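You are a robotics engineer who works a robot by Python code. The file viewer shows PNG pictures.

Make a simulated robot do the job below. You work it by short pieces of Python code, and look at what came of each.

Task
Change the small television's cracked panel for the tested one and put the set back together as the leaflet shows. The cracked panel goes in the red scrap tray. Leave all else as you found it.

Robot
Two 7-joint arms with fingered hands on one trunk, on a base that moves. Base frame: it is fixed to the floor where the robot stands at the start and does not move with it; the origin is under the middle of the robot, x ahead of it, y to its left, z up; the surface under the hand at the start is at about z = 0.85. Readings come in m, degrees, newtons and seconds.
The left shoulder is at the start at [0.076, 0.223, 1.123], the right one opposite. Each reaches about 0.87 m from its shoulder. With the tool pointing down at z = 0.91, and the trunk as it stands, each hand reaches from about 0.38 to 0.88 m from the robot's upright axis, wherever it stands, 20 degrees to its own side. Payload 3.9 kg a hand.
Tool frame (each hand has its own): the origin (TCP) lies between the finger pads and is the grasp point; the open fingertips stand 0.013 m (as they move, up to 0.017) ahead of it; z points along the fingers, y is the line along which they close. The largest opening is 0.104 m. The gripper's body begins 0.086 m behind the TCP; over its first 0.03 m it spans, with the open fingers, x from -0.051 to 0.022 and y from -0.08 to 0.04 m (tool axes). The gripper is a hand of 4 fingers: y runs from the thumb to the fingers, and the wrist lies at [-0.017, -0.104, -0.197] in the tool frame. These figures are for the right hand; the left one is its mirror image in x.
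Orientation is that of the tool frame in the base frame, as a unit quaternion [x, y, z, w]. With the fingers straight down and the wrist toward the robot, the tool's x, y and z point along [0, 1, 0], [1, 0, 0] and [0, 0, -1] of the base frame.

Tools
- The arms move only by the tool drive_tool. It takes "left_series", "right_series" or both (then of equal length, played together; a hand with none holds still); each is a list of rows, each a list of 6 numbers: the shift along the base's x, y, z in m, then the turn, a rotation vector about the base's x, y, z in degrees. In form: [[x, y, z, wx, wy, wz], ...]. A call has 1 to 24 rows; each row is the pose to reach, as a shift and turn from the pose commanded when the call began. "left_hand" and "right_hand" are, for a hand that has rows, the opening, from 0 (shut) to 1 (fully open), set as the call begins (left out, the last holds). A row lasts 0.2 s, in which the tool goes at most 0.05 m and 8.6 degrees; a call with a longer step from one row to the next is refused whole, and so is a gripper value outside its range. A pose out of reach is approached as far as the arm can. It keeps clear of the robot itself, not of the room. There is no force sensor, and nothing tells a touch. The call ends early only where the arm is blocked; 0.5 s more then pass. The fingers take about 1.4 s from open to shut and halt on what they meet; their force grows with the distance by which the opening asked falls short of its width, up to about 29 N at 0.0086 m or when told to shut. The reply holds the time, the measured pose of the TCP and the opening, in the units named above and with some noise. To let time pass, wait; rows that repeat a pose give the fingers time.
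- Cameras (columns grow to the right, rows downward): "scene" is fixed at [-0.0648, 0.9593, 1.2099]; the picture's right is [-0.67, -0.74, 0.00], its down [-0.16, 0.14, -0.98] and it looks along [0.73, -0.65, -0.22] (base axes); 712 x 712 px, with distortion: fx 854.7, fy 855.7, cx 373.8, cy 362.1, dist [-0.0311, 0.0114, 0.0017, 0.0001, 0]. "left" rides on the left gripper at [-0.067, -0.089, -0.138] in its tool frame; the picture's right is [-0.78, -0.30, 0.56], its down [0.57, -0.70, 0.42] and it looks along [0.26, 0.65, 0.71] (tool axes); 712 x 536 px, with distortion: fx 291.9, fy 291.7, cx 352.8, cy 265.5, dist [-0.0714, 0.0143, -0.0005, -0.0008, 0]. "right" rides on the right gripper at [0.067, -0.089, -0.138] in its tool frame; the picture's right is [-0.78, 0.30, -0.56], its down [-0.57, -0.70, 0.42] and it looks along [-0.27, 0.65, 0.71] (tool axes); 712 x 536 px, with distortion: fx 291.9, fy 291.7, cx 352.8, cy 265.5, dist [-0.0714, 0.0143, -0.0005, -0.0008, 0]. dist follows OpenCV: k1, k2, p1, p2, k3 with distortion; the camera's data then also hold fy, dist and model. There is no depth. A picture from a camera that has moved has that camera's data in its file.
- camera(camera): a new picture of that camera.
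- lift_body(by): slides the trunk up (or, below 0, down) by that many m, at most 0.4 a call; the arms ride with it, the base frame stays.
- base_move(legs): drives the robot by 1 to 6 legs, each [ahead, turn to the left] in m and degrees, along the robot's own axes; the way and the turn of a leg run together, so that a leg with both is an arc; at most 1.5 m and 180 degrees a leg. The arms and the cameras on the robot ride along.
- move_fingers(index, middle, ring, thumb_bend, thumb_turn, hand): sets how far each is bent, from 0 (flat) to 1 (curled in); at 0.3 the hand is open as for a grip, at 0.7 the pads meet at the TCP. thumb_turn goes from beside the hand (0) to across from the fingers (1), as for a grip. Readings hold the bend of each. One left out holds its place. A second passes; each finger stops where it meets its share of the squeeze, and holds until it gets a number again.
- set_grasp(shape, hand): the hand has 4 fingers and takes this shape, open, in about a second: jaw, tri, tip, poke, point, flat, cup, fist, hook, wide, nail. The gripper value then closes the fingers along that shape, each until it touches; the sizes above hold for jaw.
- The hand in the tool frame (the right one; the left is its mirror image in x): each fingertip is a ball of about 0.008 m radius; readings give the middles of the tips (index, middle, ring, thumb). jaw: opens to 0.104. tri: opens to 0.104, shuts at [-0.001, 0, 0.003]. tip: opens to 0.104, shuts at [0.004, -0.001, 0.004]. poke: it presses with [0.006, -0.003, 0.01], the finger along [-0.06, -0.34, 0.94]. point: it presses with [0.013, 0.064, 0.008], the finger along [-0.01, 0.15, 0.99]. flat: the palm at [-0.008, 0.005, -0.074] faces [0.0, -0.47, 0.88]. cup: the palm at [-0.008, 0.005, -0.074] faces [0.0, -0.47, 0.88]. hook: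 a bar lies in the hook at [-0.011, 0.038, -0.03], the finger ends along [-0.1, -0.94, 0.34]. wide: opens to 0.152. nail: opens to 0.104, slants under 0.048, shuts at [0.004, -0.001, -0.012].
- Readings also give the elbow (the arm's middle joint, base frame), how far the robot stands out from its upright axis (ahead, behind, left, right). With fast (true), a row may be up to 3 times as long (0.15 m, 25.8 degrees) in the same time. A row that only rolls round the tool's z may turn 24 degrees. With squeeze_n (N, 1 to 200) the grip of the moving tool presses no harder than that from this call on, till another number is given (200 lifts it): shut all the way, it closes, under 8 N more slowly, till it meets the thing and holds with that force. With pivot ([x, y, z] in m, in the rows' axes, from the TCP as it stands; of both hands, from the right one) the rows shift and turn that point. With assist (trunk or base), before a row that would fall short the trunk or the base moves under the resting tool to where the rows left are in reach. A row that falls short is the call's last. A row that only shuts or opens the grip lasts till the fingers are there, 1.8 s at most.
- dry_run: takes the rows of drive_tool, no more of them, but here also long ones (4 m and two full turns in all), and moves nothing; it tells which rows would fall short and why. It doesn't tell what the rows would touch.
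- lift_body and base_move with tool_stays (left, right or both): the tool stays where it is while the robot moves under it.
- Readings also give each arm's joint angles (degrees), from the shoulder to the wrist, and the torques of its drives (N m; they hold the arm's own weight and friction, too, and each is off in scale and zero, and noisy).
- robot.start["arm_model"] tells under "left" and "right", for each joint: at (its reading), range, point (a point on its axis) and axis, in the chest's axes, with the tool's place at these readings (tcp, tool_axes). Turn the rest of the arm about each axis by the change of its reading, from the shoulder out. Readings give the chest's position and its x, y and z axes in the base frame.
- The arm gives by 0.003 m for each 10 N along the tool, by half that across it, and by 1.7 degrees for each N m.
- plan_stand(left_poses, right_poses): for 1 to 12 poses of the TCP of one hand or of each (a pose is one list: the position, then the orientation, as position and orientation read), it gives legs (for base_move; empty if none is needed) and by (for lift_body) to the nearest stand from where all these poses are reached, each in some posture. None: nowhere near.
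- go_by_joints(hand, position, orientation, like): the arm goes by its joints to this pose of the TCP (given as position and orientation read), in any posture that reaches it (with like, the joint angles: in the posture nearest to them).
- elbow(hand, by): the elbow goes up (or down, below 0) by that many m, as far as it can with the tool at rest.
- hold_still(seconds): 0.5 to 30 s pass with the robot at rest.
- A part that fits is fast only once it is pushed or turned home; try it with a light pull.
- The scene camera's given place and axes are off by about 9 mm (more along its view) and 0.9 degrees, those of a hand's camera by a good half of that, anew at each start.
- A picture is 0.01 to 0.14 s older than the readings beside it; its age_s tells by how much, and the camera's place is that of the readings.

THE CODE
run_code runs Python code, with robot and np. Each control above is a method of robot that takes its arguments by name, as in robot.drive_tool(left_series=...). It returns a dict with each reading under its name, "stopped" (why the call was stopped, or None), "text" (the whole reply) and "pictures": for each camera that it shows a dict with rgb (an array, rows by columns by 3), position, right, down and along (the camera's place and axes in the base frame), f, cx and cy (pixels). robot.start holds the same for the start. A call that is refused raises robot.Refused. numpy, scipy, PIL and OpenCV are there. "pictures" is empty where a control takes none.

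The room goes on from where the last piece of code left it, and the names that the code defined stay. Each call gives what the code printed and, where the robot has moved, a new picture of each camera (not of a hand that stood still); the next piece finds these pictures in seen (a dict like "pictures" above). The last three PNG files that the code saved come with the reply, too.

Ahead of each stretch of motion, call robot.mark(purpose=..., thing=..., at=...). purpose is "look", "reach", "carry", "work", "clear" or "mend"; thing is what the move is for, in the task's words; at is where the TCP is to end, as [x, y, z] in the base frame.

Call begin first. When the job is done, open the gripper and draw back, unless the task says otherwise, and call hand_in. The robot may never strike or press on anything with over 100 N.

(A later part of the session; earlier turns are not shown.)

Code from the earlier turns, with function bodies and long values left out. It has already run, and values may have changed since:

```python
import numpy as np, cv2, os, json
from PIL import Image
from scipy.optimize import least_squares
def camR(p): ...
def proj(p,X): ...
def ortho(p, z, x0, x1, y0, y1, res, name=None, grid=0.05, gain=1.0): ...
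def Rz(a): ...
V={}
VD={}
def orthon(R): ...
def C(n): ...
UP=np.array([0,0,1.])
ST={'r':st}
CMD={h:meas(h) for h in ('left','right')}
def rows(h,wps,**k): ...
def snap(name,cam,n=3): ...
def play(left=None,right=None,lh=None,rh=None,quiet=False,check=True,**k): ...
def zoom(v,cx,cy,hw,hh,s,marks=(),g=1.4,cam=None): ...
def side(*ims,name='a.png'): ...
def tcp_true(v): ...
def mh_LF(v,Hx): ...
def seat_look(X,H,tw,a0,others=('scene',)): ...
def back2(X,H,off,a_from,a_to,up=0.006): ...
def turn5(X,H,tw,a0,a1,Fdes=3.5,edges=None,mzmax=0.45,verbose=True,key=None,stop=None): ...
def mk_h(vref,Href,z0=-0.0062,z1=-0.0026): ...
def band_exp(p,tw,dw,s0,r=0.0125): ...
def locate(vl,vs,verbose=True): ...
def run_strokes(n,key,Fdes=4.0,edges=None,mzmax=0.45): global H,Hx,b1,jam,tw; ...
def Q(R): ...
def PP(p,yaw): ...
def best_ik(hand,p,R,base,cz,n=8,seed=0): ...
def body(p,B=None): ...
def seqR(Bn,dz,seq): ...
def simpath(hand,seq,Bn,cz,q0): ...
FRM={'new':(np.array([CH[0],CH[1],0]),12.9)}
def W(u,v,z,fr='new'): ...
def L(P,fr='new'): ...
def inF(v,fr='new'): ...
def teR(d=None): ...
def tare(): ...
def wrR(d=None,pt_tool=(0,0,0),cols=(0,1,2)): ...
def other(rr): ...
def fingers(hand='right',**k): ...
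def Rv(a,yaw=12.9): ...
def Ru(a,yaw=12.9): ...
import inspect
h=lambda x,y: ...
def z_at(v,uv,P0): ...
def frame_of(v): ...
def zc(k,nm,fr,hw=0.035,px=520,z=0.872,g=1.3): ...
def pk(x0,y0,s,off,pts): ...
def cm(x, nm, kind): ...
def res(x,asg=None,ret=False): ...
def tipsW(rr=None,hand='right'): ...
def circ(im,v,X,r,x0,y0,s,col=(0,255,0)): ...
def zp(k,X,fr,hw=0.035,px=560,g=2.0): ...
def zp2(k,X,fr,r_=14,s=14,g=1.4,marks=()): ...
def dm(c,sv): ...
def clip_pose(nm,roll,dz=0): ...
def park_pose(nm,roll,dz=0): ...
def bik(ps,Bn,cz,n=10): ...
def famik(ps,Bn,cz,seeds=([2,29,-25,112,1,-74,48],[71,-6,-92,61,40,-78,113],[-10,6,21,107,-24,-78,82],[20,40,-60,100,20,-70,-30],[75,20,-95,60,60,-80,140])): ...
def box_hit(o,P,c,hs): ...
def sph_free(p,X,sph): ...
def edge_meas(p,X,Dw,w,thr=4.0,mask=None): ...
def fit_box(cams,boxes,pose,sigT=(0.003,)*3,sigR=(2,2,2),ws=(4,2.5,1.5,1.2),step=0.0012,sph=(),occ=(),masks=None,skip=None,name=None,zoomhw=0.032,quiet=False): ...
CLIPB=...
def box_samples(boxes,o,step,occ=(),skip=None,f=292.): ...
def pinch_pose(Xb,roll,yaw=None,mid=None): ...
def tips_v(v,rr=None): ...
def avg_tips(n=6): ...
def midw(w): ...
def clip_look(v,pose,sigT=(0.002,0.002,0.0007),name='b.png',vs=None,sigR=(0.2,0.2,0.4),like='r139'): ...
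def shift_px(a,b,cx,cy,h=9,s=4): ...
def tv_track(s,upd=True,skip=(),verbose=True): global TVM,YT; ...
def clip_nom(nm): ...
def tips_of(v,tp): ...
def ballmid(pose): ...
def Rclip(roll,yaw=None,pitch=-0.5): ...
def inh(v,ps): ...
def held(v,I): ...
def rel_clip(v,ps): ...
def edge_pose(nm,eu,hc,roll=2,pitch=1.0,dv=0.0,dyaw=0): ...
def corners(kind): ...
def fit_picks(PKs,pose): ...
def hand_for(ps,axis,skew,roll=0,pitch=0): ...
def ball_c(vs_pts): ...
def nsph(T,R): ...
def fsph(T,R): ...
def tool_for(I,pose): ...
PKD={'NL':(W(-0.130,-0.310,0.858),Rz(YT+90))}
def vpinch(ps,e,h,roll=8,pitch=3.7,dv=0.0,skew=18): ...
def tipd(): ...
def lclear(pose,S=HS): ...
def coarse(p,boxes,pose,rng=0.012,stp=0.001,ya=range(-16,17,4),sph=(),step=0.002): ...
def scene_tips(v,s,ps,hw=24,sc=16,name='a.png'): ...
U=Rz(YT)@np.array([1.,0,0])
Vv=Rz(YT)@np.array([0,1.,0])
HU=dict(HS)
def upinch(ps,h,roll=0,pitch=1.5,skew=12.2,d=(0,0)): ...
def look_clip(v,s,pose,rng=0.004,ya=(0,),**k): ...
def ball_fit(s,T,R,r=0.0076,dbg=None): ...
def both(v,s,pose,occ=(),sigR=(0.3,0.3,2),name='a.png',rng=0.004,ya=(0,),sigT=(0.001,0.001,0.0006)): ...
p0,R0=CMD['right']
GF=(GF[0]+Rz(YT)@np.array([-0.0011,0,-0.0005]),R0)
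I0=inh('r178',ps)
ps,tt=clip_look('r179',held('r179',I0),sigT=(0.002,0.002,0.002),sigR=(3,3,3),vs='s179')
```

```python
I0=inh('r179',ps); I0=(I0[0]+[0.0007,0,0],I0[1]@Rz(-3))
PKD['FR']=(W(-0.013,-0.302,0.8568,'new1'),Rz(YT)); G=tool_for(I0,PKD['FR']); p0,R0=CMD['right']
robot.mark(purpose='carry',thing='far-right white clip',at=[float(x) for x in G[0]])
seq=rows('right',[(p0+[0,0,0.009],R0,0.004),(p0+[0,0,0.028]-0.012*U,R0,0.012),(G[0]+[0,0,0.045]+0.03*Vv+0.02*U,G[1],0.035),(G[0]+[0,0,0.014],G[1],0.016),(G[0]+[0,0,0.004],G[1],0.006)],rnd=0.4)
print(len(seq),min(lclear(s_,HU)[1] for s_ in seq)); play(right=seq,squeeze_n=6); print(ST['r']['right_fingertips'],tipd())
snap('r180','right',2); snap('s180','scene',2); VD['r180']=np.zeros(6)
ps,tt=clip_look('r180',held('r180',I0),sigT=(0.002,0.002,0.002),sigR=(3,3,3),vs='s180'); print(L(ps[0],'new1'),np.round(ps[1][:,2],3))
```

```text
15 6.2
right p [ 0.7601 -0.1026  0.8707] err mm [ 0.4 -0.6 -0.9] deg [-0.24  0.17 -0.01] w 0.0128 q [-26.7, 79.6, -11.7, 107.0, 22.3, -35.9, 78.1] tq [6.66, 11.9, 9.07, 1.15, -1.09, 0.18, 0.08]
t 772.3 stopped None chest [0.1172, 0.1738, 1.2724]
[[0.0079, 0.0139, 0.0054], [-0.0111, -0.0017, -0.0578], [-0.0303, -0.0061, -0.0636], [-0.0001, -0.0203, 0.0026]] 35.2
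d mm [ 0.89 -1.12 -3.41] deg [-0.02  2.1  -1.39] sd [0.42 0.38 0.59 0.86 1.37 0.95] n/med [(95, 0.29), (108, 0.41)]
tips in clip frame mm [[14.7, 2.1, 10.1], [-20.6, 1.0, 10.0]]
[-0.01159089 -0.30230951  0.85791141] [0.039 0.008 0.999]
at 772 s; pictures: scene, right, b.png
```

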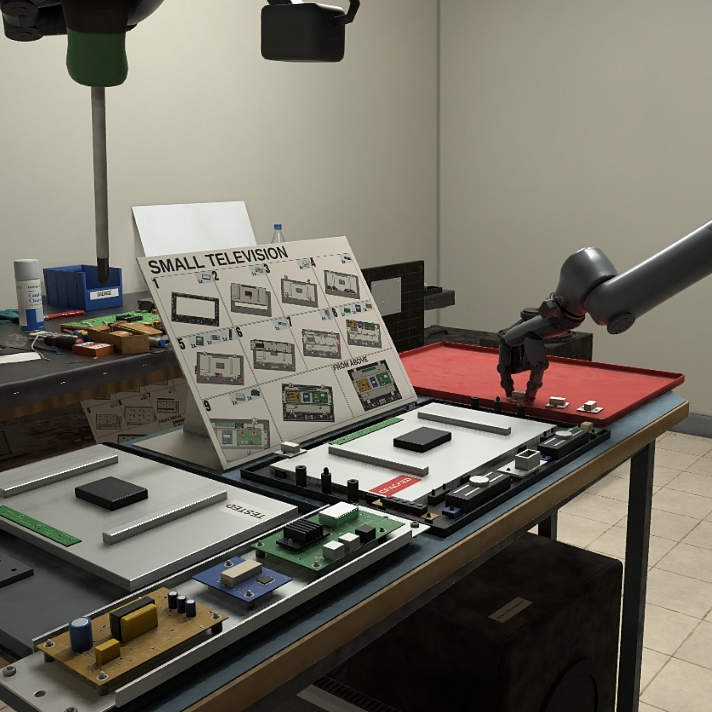

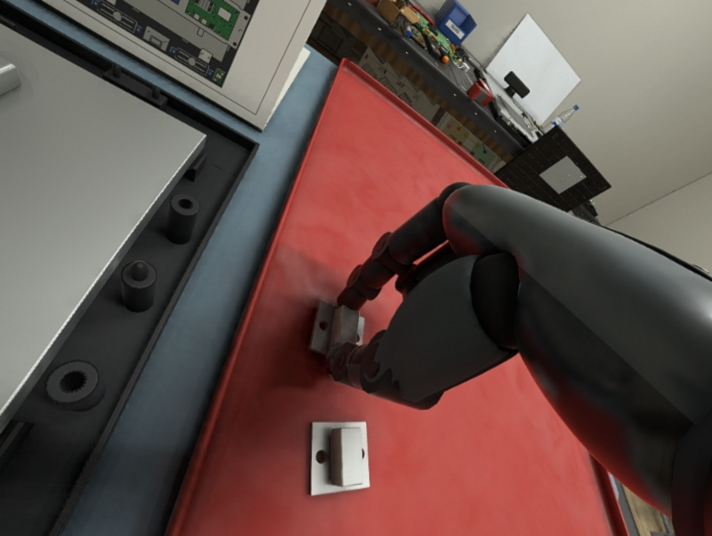

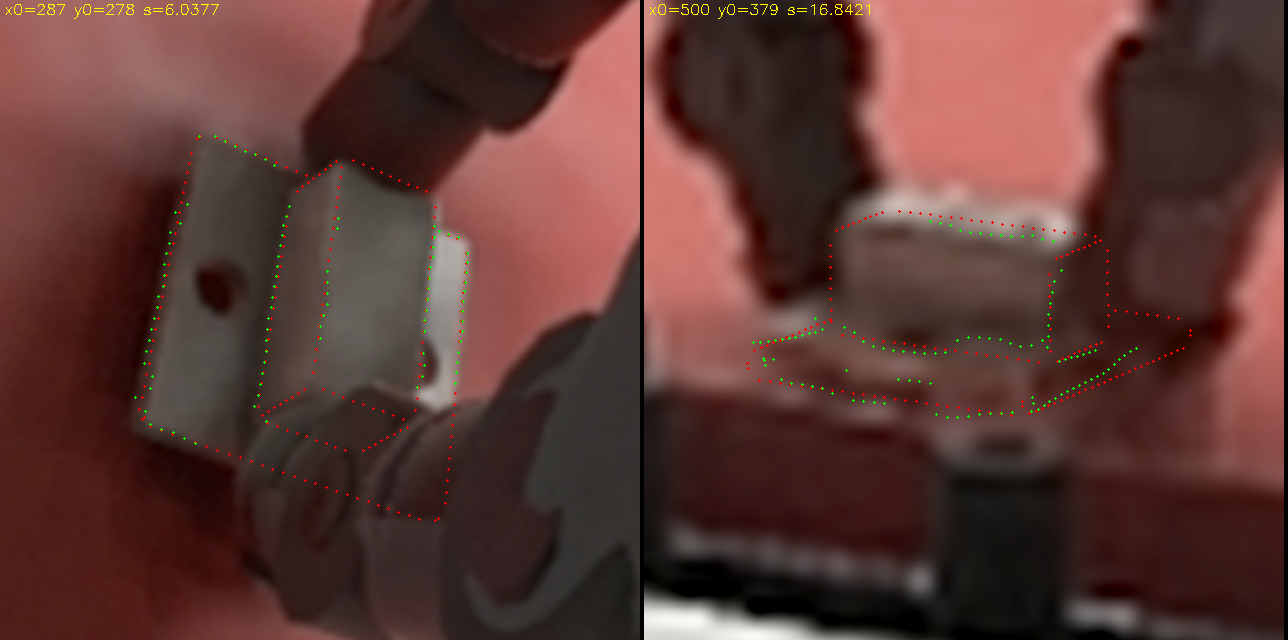

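```python
p0,R0=CMD['right']
play(right=[(p0+[0,0,-0.0025],R0),(p0+[0,0,-0.0042],R0)],quiet=True)
robot.mark(purpose='clear',thing='far-right white clip',at=[float(x) for x in p0+[0,0,0.03]])
play(right=[CMD['right']],rh=0.30,quiet=True)
play(right=[(p0+[0,0,d],R0) for d in (0.003,0.014,0.030)],quiet=True)
snap('r181','right',2); snap('s181','scene',2)
PKD['FR'],tt=both('r181','s181',PKD['FR'],rng=0.008,ya=range(-12,13,4),sigR=(0.3,0.3,4),name='c.png')
g=upinch(clip_nom('FL'),0.021,d=(-0.0005,0)); p0,R0=CMD['right']
seq=rows('right',[(p0+[0,0,0.014]+0.03*Vv,R0,0.03),(g[0]+[0,0,0.022]-0.035*U-0.05*Vv,g[1],0.045),(g[0]+[0,0,0.007],g[1],0.025),(g[0],g[1],0.005)],rnd=0.5)
print(len(seq),min(lclear(s_,HU)[1] for s_ in seq))
robot.mark(purpose='reach',thing='far-left white clip',at=[float(x) for x in upinch(clip_nom('FL'),0.007)[0]])
play(right=seq); print(ST['r']['right_fingertips'])
snap('r182','right',3); snap('s182','scene',3); tv_track('s182',upd=False)
ps,tt=both('r182','s182',clip_nom('FL'))
```

```text
hand shift mm [ 1.3 -3.3 -3.2] tips seen [-0.   0.6 -2.3] 34 0.19 | clip [ 0.0198 -0.2989  0.8524] yaw -1.9
tips in clip frame mm [[23.2, 0.1, 42.7], [-25.9, -0.0, 41.0]]
15 8.7
right p [0.7854 0.3388 0.8925] err mm [-0.2 -0.2  1.1] deg [ 0.03 -0.15  0.29] w 0.0318 q [41.0, 31.0, -53.2, 81.3, 12.8, -78.1, 83.5] tq [16.53, 3.21, 7.0, 4.58, -1.58, 0.2, 0.03]
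t 779.0 stopped None chest [0.1166, 0.1723, 1.2725]
[[0.0089, 0.0224, 0.0034], [-0.0114, -0.0023, -0.0467], [-0.0301, -0.0069, -0.0539], [-0.0006, -0.0258, 0.003]]
set moved mm [-12.31  -5.7 ] deg -3.191 n 11 med 0.18 max 0.58
hand shift mm [-1.  -0.5 -1.7] tips seen [-0.4  0.3 -1.7] 35 0.31 | clip [0.116  0.135  0.8666] yaw -0.4
tips in clip frame mm [[24.8, 0.2, 20.9], [-24.3, 0.5, 20.0]]
at 779 s; pictures: scene, right, c.png, b.png, a.png
```

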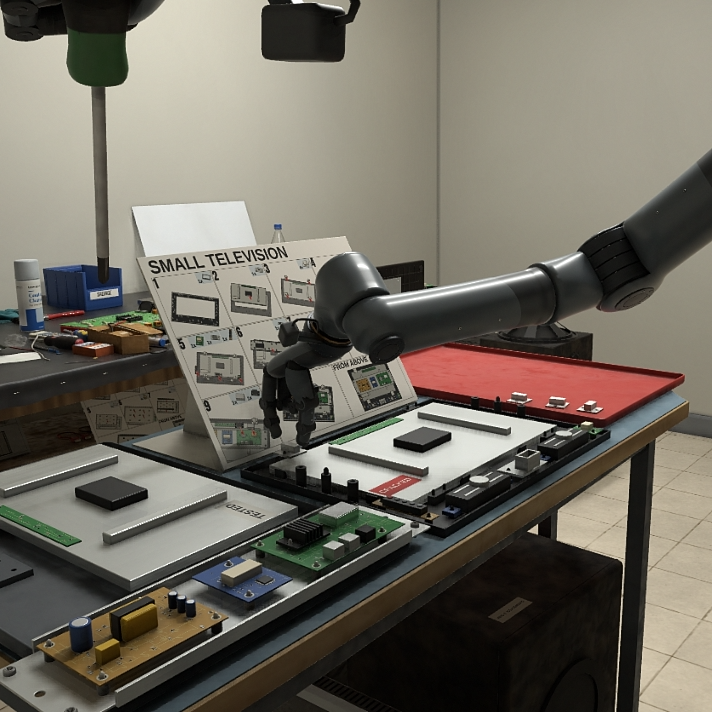

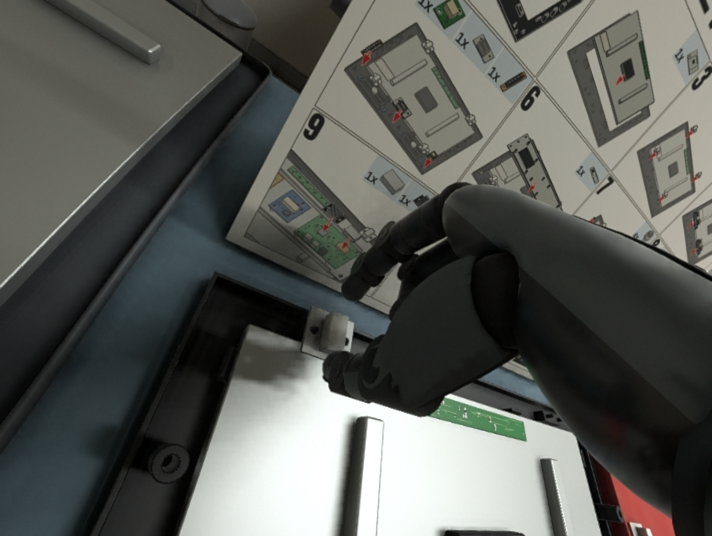

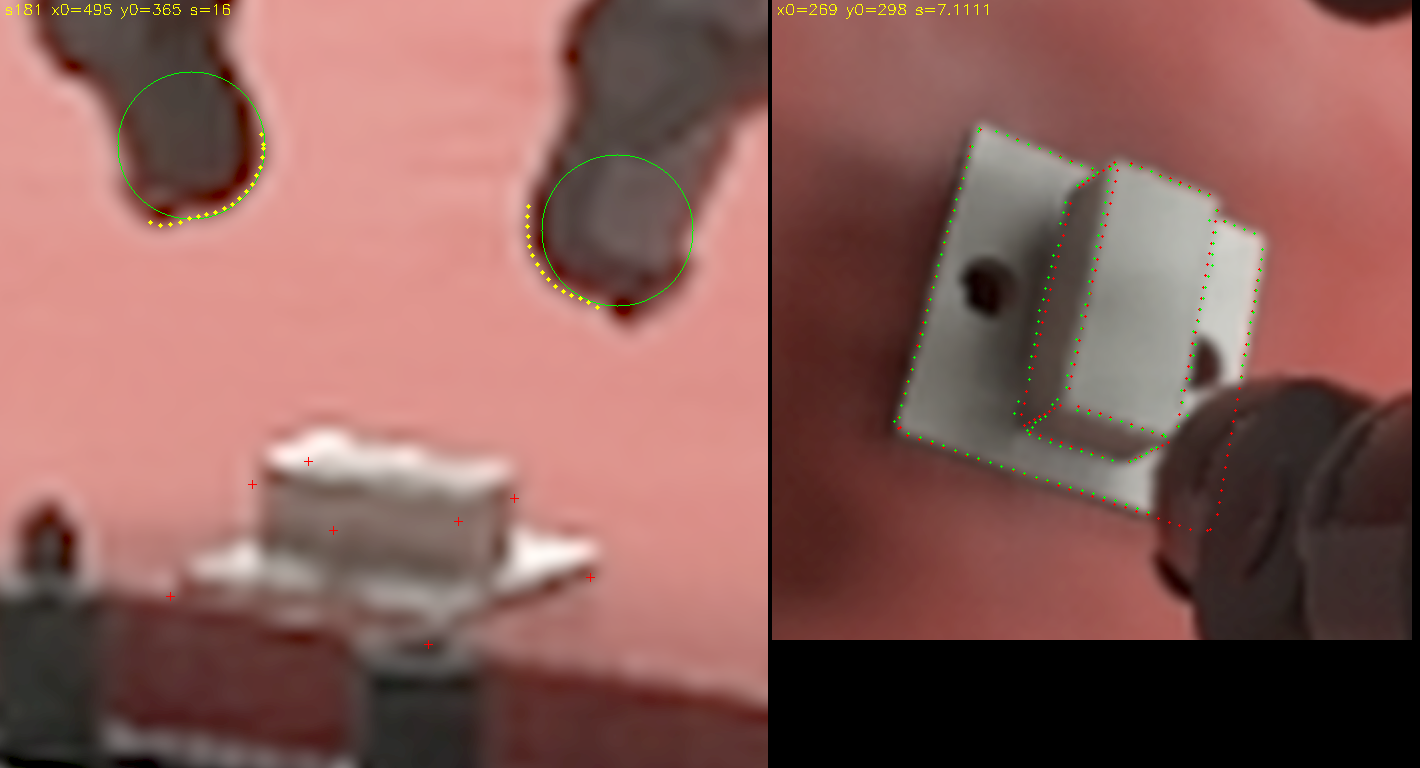

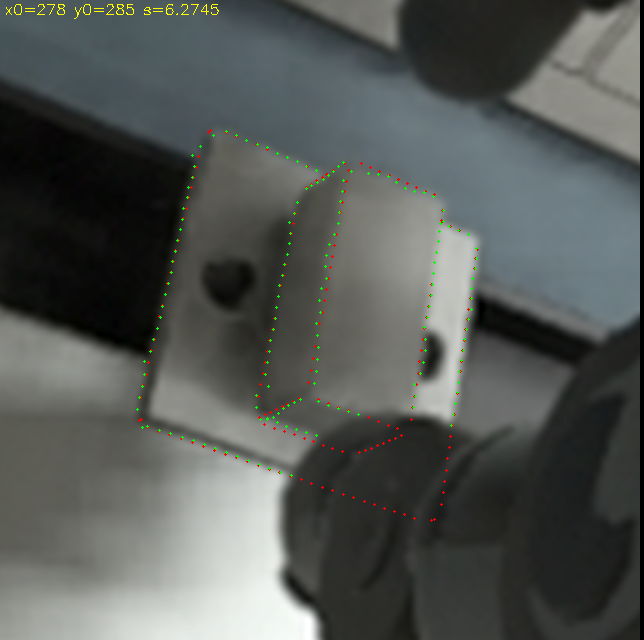

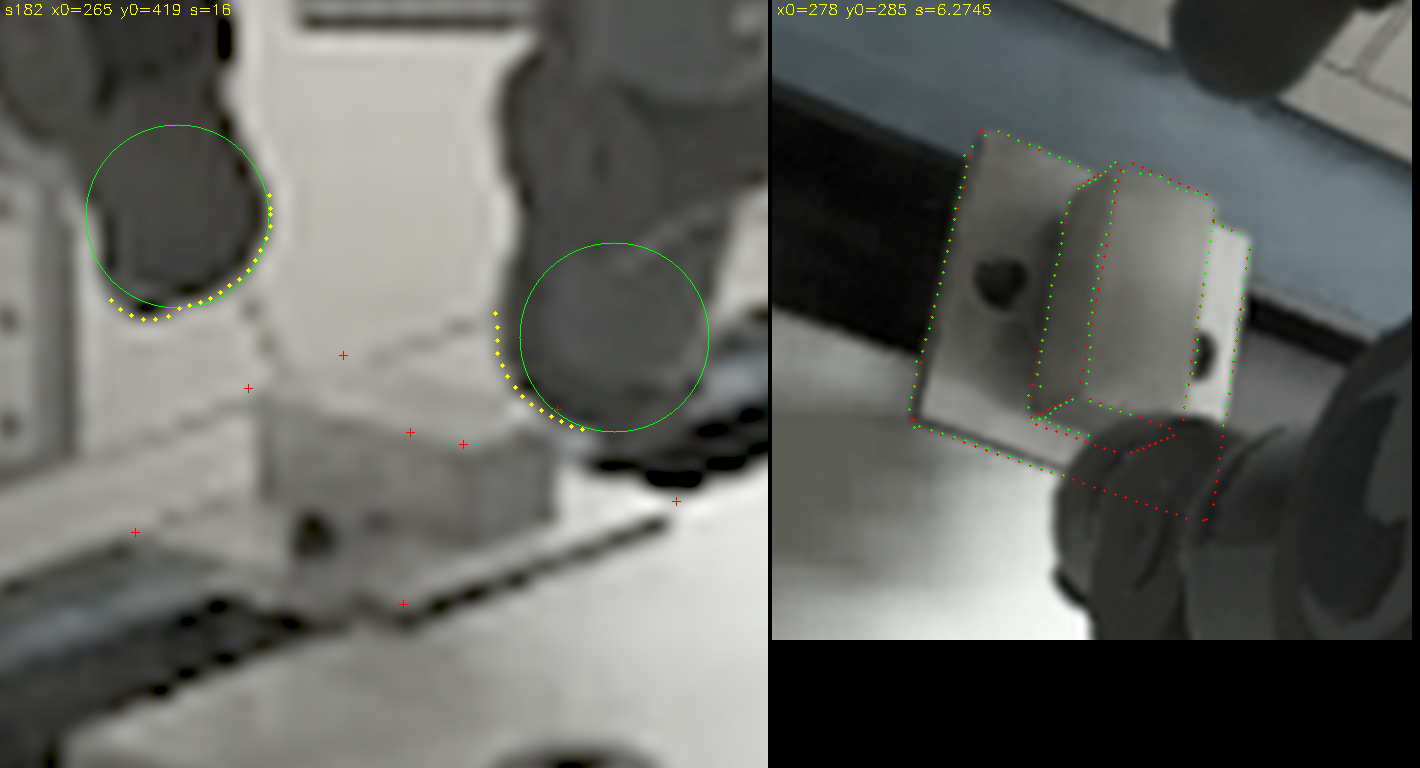

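```python
VD['r181']=np.zeros(6); PKD['FR']=fit_box([C('r181')],CLIPB,coarse(C('r181'),CLIPB,(W(-0.012,-0.302,0.8565,'new1'),Rz(YT)),rng=0.008,ya=range(-8,9,4)),sigT=(0.003,0.003,0.0003),sigR=(0.3,0.3,4),sph=fsph(tips_of('r181',ST['r']['right_fingertips'])[0],tcp_true('r181')[1])); print(L(PKD['FR'][0]))
p0,R0=CMD['right']; GF=(p0+Rz(YT)@np.array([-0.0011,-0.0003,-0.0141]),R0)
play(right=[(GF[0]+[0,0,d],R0) for d in(0.010,0.005,0.002,0)],quiet=True)
snap('r183','right',2); snap('s183','scene',2); ps,tt=both('r183','s183',clip_nom('FL'),name='c.png')
hm=tt[:,2].mean()*1e3
if 5.8<hm<8.3:
    play(right=[GF],rh=0.0,squeeze_n=18); print(ST['r']['right_fingertips'],tipd())
    snap('r184','right',2); VD['r184']=VD['r183']; ps,tt=clip_look('r184',ps,sigT=(0.002,0.002,0.0005),name=None); I0=inh('r184',ps)
    robot.mark(purpose='work',thing='far-left white clip',at=[float(x) for x in GF[0]+[0,0,0.02]])
    play(right=[(GF[0]+[0,0,d],R0) for d in(0.003,0.006)]); print(ST['r']['right_fingertips'],tipd())
    snap('r185','right',2); snap('s185','scene',2); VD['r185']=VD['r183']; tv_track('s185',upd=False)
    ps,tt=clip_look('r185',held('r185',I0),sigT=(0.002,0.002,0.002),sigR=(3,3,3),vs='s185'); print(L(ps[0])); scene_tips('r185','s185',ps)
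```

```text
d mm [ 2.38 -2.25 -4.49] deg [-0.07 -0.03  2.09] sd [0.46 0.39 1.   0.32 0.29 0.67] n/med [(181, 0.23)]
[ 0.0200904  -0.29699697  0.85200791]
hand shift mm [ 0.6  0.1 -2.1] tips seen [ 0.6  1.5 -2. ] 34 0.24 | clip [0.1162 0.1351 0.8666] yaw -0.0
tips in clip frame mm [[25.5, -1.6, 7.2], [-23.6, -1.1, 6.2]]
right p [0.7848 0.3385 0.8767] err mm [ 0.3  0.  -0.6] deg [0.12 0.09 0.38] w 0.0168 q [40.3, 30.4, -53.7, 79.5, 12.0, -76.1, 83.9] tq [16.66, 3.86, 6.59, 2.54, -1.26, -0.14, -0.03]
t 781.1 stopped None chest [0.1162, 0.1728, 1.2725]
[[0.0077, 0.0156, 0.0036], [-0.0105, -0.0029, -0.0481], [-0.0293, -0.0076, -0.056], [-0.0004, -0.0193, 0.0021]] 35.9
d mm [ 0.34 -0.08 -0.52] deg [0.03 0.03 0.1 ] sd [0.63 0.48 0.94 0.2  0.2  0.38] n/med [(105, 0.19)]
tips in clip frame mm [[18.0, -0.7, 7.1], [-17.9, -1.5, 7.6]]
right p [0.7863 0.3391 0.8822] err mm [ 1.8  0.6 -1.1] deg [-0.12  0.02 -0.03] w 0.0156 q [40.6, 30.4, -53.4, 79.9, 12.2, -77.0, 83.7] tq [17.98, 3.84, 7.84, 4.54, -1.54, 0.21, 0.1]
t 782.0 stopped None chest [0.1165, 0.1727, 1.2725]
[[0.0084, 0.0142, 0.0042], [-0.011, -0.004, -0.055], [-0.0296, -0.0063, -0.0632], [-0.002, -0.0179, 0.0034]] 33.8
set moved mm [-12.29  -5.76] deg -3.191 n 11 med 0.20 max 0.57
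d mm [-0.43 -1.1  -0.09] deg [-0.17  0.1   4.6 ] sd [0.42 0.26 0.47 0.69 1.43 0.85] n/med [(98, 0.12), (85, 0.5)]
tips in clip frame mm [[17.2, -0.1, 6.6], [-16.5, -0.9, 6.4]]
[0.11841298 0.13477355 0.87066448]
at 782 s; pictures: scene, right, c.png, b.png, a.png
```

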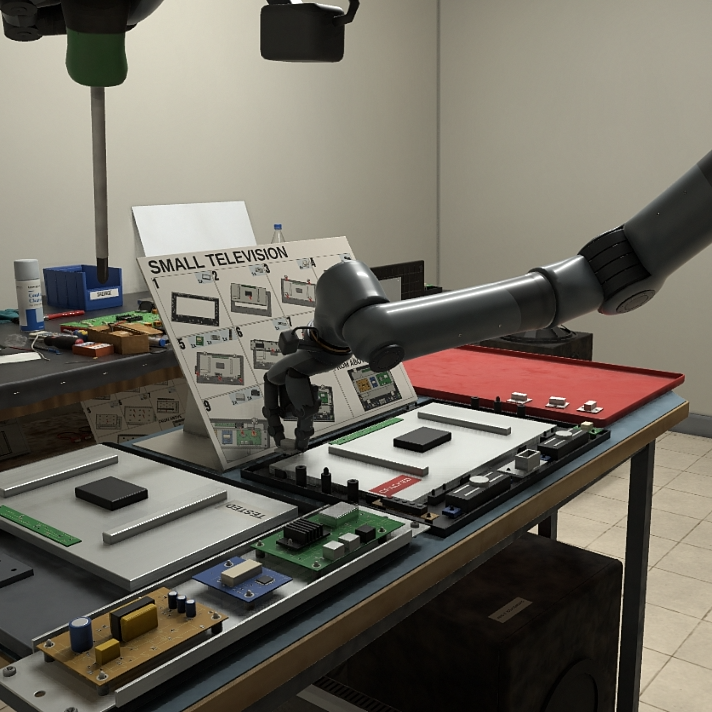

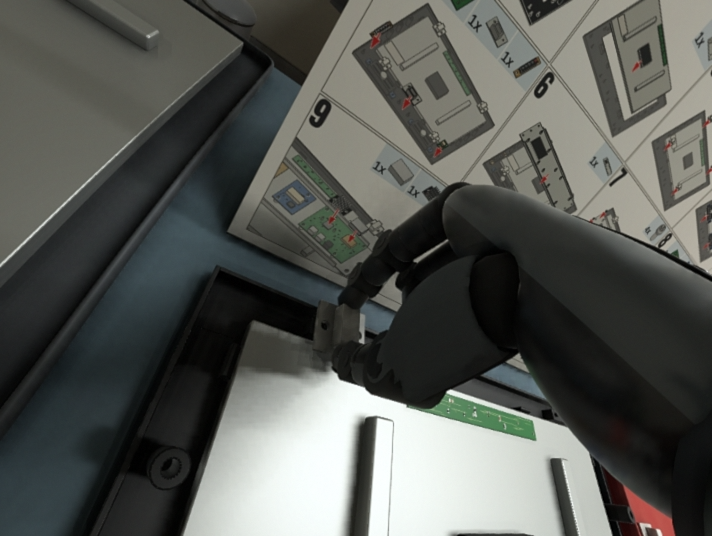

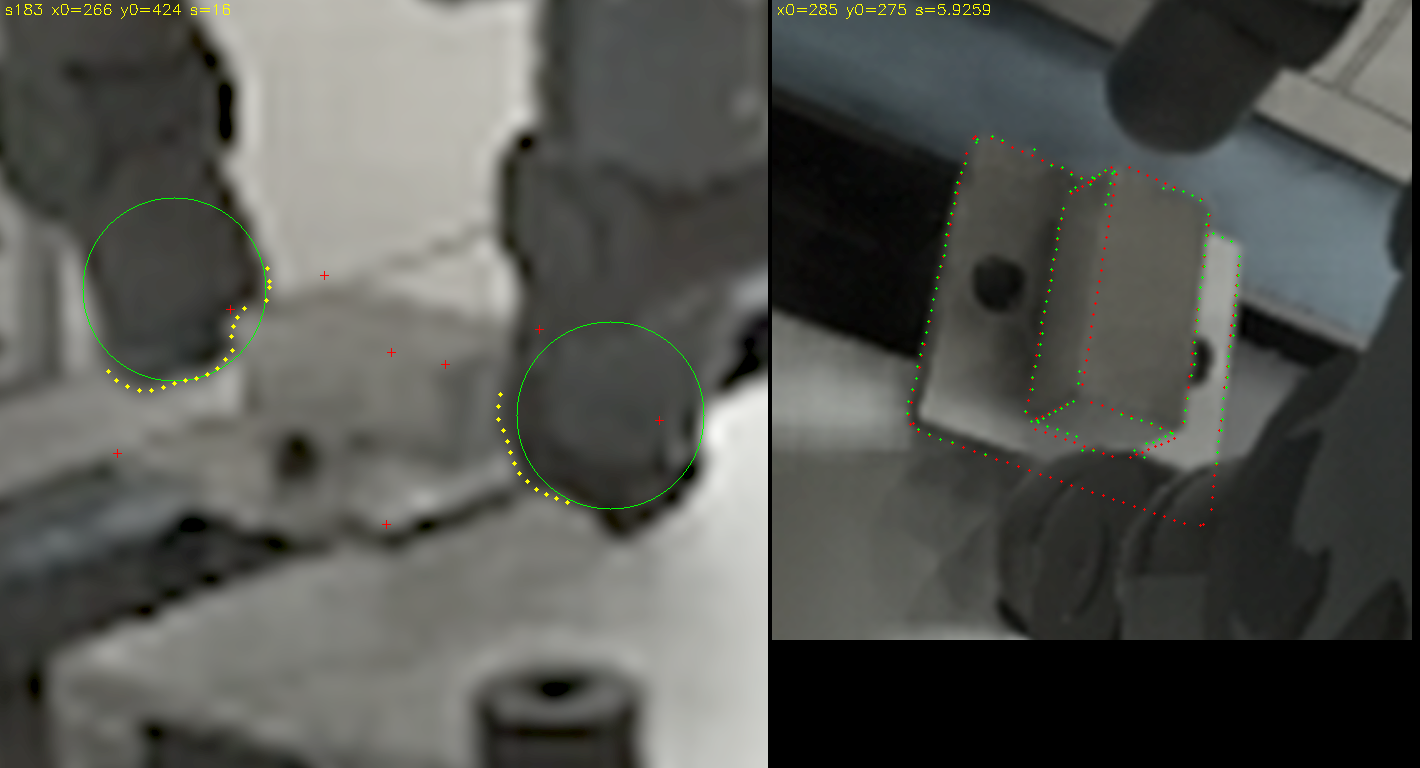

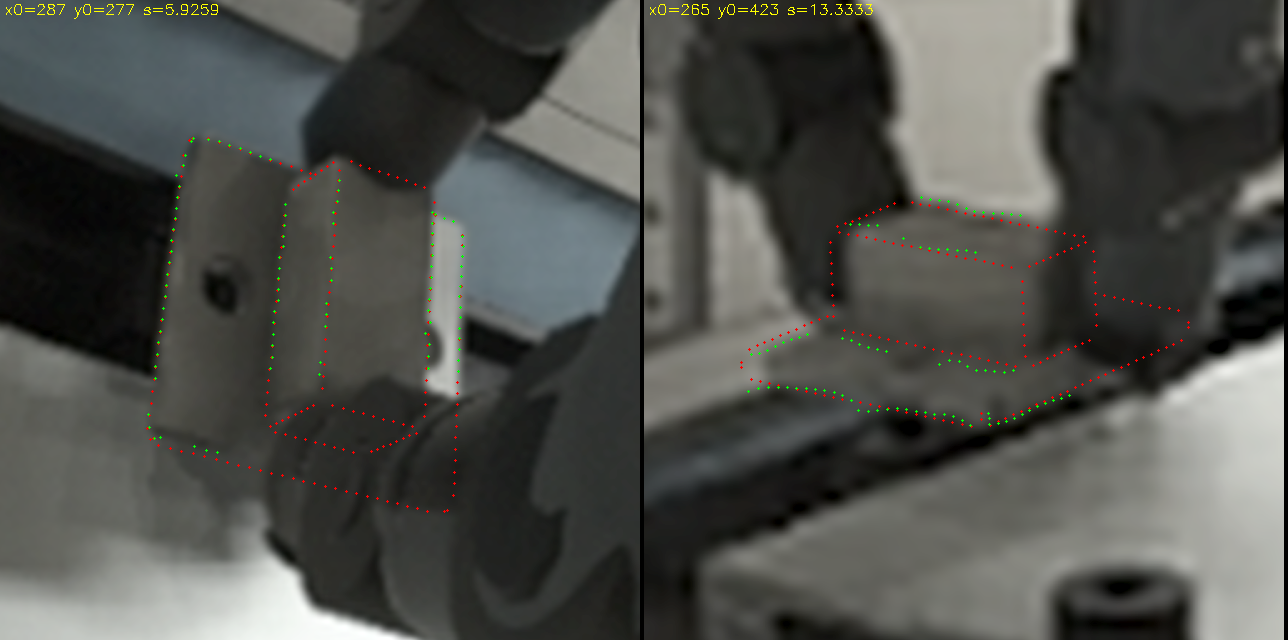

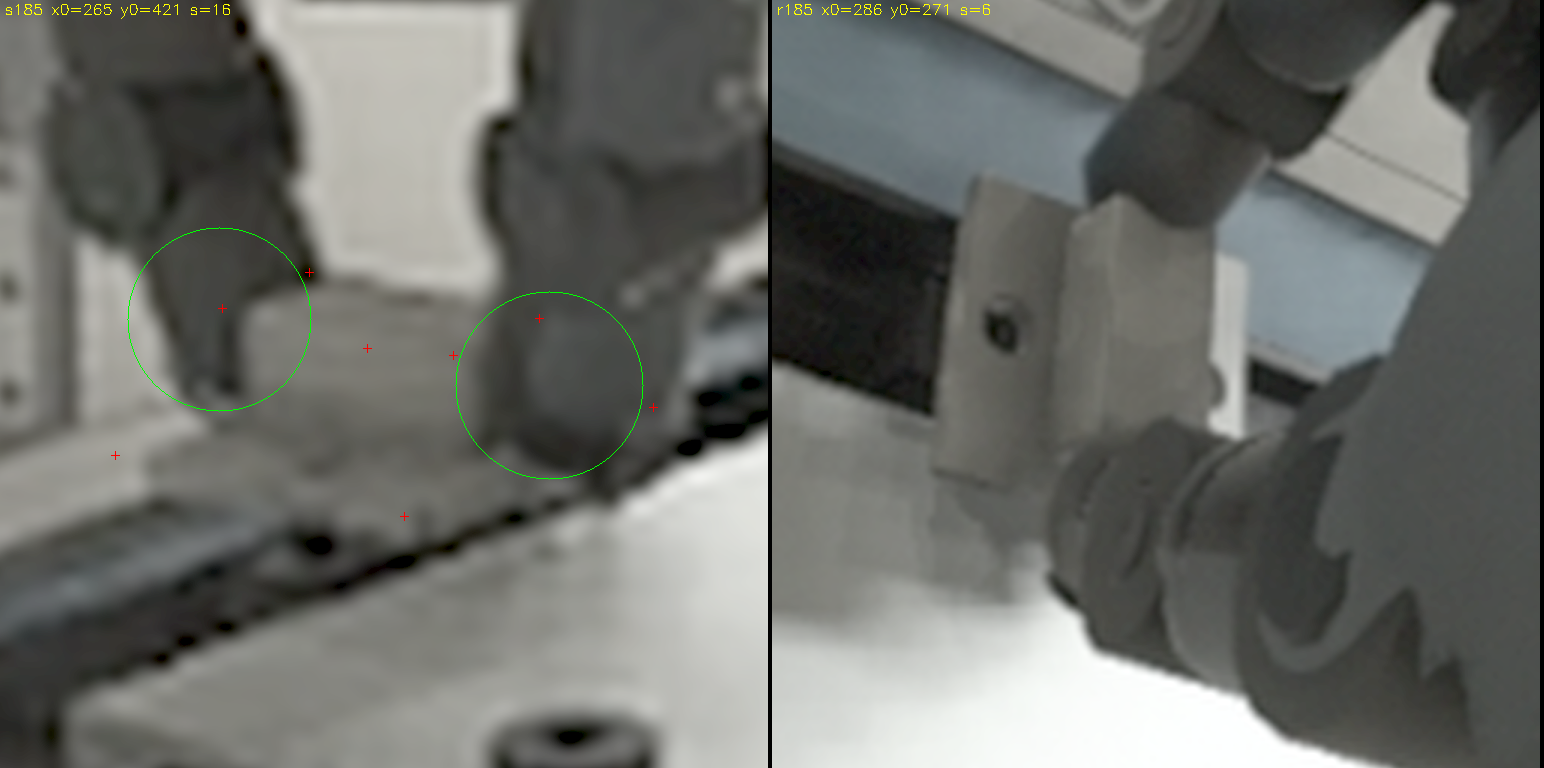

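```python
src=inspect.getsource(fit_box)
src=src.replace("return np.concatenate([((proj(p,pp+S@RR.T)-m)*n).sum(1)*np.sqrt(wt)/0.3 for p,S,m,n,wt in M]+[np.repeat(x/sig/np.sqrt(8)*3,8)])","return np.concatenate([rob(((proj(p,pp+S@RR.T)-m)*n).sum(1)/0.3,w)*np.sqrt(wt) for p,S,m,n,wt in M]+[x/sig*3])").replace("loss='cauchy' if w<2 else 'soft_l1',","")
def rob(r,w): return np.sign(r)*np.sqrt(np.log1p(r*r) if w<2 else 2*(np.sqrt(1+r*r)-1))
exec(src)
I0=inh('r185',ps); I0=(I0[0]+[0.001,0,0.0005],I0[1]@Rz(-3.5))
PKD['FL']=(W(0.049,-0.304,0.8568,'new1'),Rz(YT)); G=tool_for(I0,PKD['FL']); p0,R0=CMD['right']
robot.mark(purpose='carry',thing='far-left white clip',at=[float(x) for x in G[0]])
seq=rows('right',[(p0+[0,0,0.007],R0,0.004),(p0+[0,0,0.026]-0.015*U-0.01*Vv,R0,0.014),(G[0]+[0,0,0.047]+0.04*Vv,G[1],0.043),(G[0]+[0,0,0.014],G[1],0.017),(G[0]+[0,0,0.004],G[1],0.006)],rnd=0.4)
print(len(seq),min(lclear(s_,HU)[1] for s_ in seq)); play(right=seq,squeeze_n=6); print(ST['r']['right_fingertips'],tipd())
snap('r186','right',2); snap('s186','scene',2); VD['r186']=np.zeros(6)
ps,tt=clip_look('r186',held('r186',I0),sigT=(0.002,0.002,0.0005),sigR=(3,3,3)); print(L(ps[0],'new1'),np.round(ps[1][:,2],3))
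```

```text
19 7.1
right p [ 0.8207 -0.0909  0.8705] err mm [-0.7 -0.1 -1.1] deg [-0.07  0.03 -0.06] w 0.0177 q [-6.3, 77.6, -24.4, 96.2, 31.5, -38.3, 69.0] tq [8.89, 13.75, 9.46, 0.67, -1.16, 0.36, 0.03]
t 786.1 stopped None chest [0.1165, 0.1724, 1.2725]
[[0.0087, 0.0154, 0.0036], [-0.0109, -0.0016, -0.0572], [-0.0298, -0.0051, -0.0634], [-0.0004, -0.0188, 0.0029]] 35.4
d mm [ 0.58 -0.52 -0.02] deg [0.4  1.37 0.1 ] sd [0.3  0.27 0.45 0.74 1.29 0.75] n/med [(97, 0.13)]
tips in clip frame mm [[17.4, 0.6, 8.2], [-18.0, -0.6, 7.0]]
[ 0.05146554 -0.30416888  0.85979376] [ 0.028 -0.001  1.   ]
at 786 s; pictures: scene, right, b.png
```

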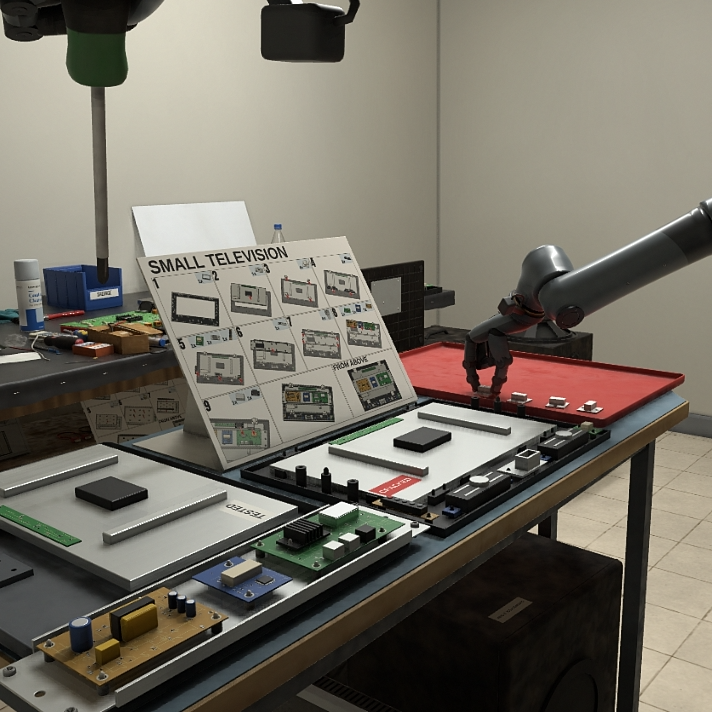

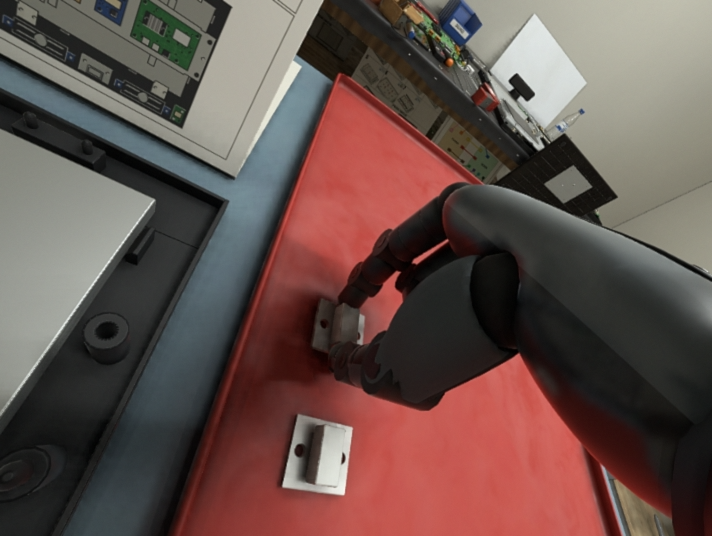

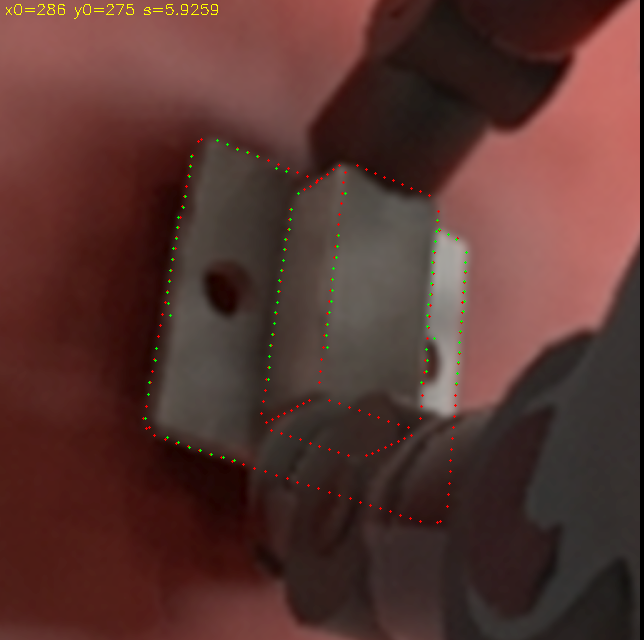

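```python
p0,R0=CMD['right']
play(right=[(p0+[0,0,-0.0025],R0),(p0+[0,0,-0.0042],R0)],quiet=True)
robot.mark(purpose='clear',thing='far-left white clip',at=[float(x) for x in p0+[0,0,0.045]])
play(right=[CMD['right']],rh=0.30,quiet=True)
play(right=[(p0+[0,0,d]+Vv*e,R0) for d,e in ((0.003,0),(0.014,0),(0.030,0.002),(0.045,0.010))],quiet=True)
snap('r187','right',4); snap('s187','scene',6); VD['r187']=np.zeros(6); tv_track('s187')
for nm in('FL','FR'):
    c0=coarse(C('r187'),CLIPB,(np.r_[PKD[nm][0][:2],0.8565],Rz(YT)),rng=0.008,ya=range(-8,9,4))
    PKD[nm]=fit_box([C('r187')],CLIPB,c0,sigT=(0.003,0.003,0.0003),sigR=(0.3,0.3,4),sph=fsph(tips_v('r187'),tcp_true('r187')[1])); print(nm,L(PKD[nm][0]))
side(zoom('s187',425,465,195,85,4.5,g=1.5),name='a.png')
```

```text
set moved mm [-12.5   -5.72] deg -3.196 n 11 med 0.25 max 0.81
d mm [-0.32  0.18 -0.04] deg [-0.04  0.01 -1.33] sd [0.19 0.19 0.3  0.28 0.29 0.68] n/med [(150, 0.38)]
FL [ 0.08267058 -0.29390247  0.85645686]
d mm [-0.19  0.54  0.01] deg [-0.12 -0.02 -1.58] sd [0.05 0.17 0.28 0.27 0.28 0.32] n/med [(216, 0.17)]
FR [ 0.01799868 -0.29440741  0.85650901]
at 790 s; pictures: scene, right, a.png
```

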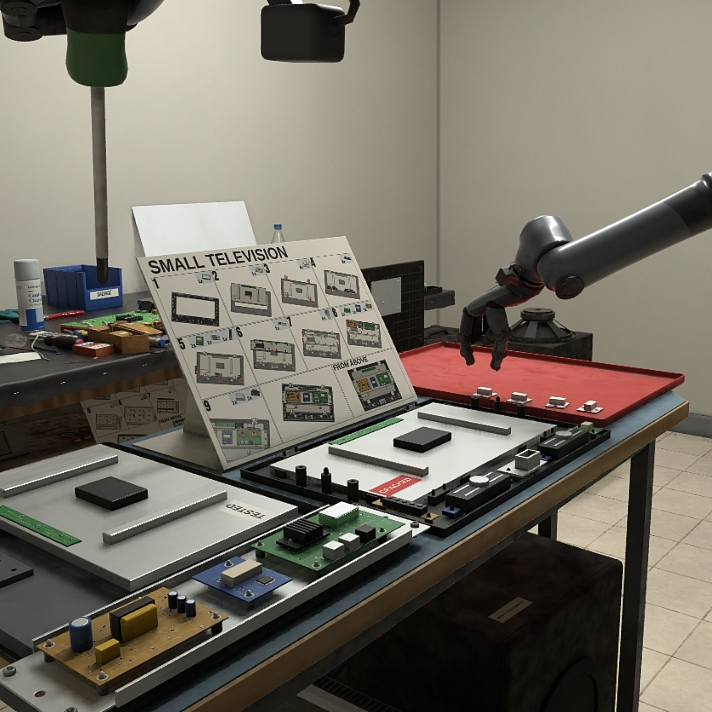

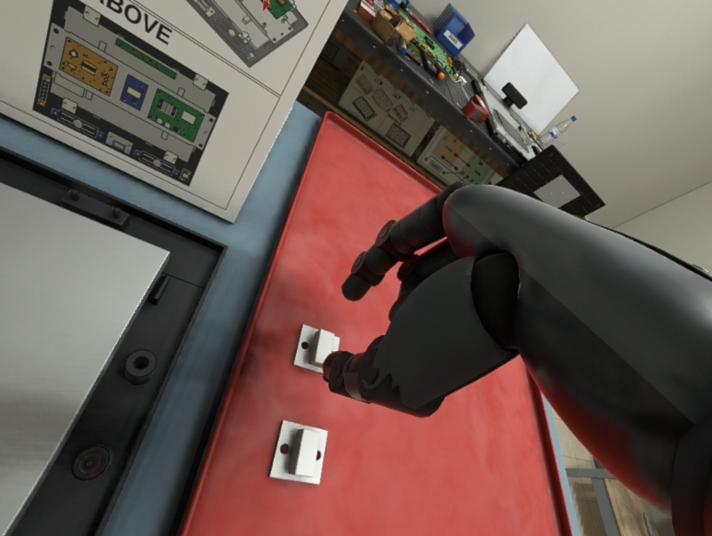

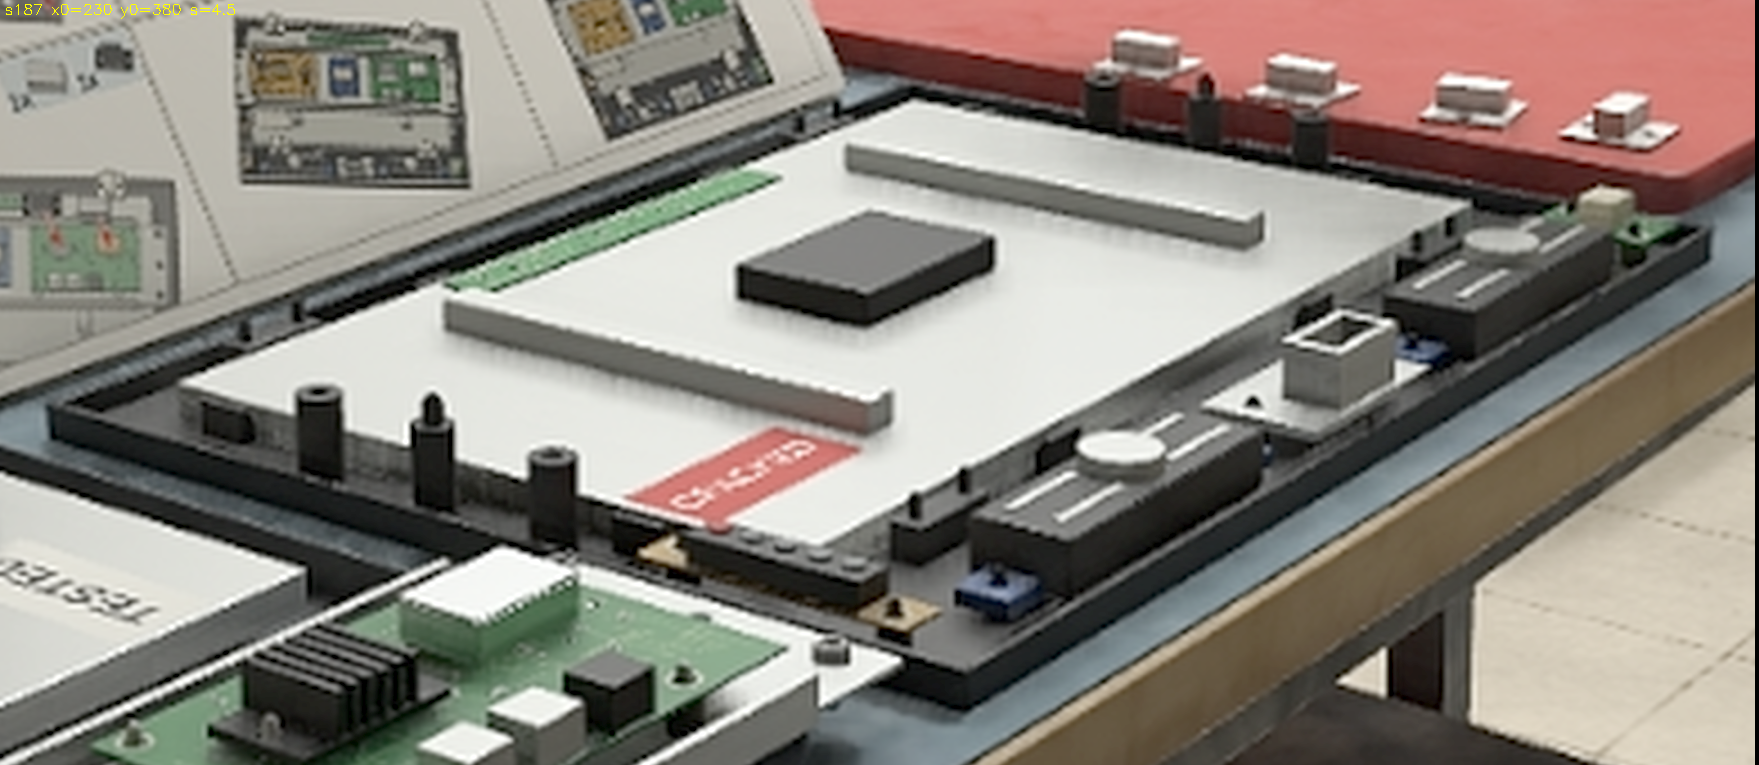

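```python
FRM['new2']=FRM['new']
VF={'r138':'new0','r139':'new0','s138':'new0','r161':'new1','r163':'new1','r169':'new1','r170':'new1','r171':'new1','r174':'new1','r175':'new2','r176':'new2','r177':'new2','r180':'new2','r182':'new2','r183':'new2','r186':'new2','r187':'new2','s187':'new2','s175':'new2'}
HM=np.zeros((536,712),np.uint8); cv2.fillPoly(HM,[np.array([(333,300),(343,268),(382,222),(440,180),(472,176),(712,250),(712,536),(655,536),(515,372),(445,424),(318,398),(318,345)])],1); HM=HM>0
ims=[ortho(inF(v,VF[v]),0.861,*box,0.00025,grid=0.01,gain=2.2) for v,box in(('r187',(0.06,0.14,-0.22,-0.11)),('r176',(0.08,0.14,-0.12,-0.04)),('r182',(0.06,0.14,0.13,0.22)),('r174',(-0.13,-0.03,-0.22,-0.11)))]
side(*ims,name='a.png')
ims=[ortho(inF(v,VF[v]),0.861,*box,0.00025,grid=0.01,gain=2.2) for v,box in(('r138',(-0.13,-0.06,0.03,0.12)),('r161',(-0.13,-0.06,-0.12,-0.03)),('r170',(0.06,0.14,-0.22,-0.14)),('r153',(-0.13,-0.04,0.11,0.21)))] if VF.setdefault('r153','new1') else 0
side(*ims,name='b.png')
side(zoom('s187',422,438,40,22,18,g=1.5),name='c.png')
```

```text
at 790 s; pictures: a.png, b.png, c.png
```

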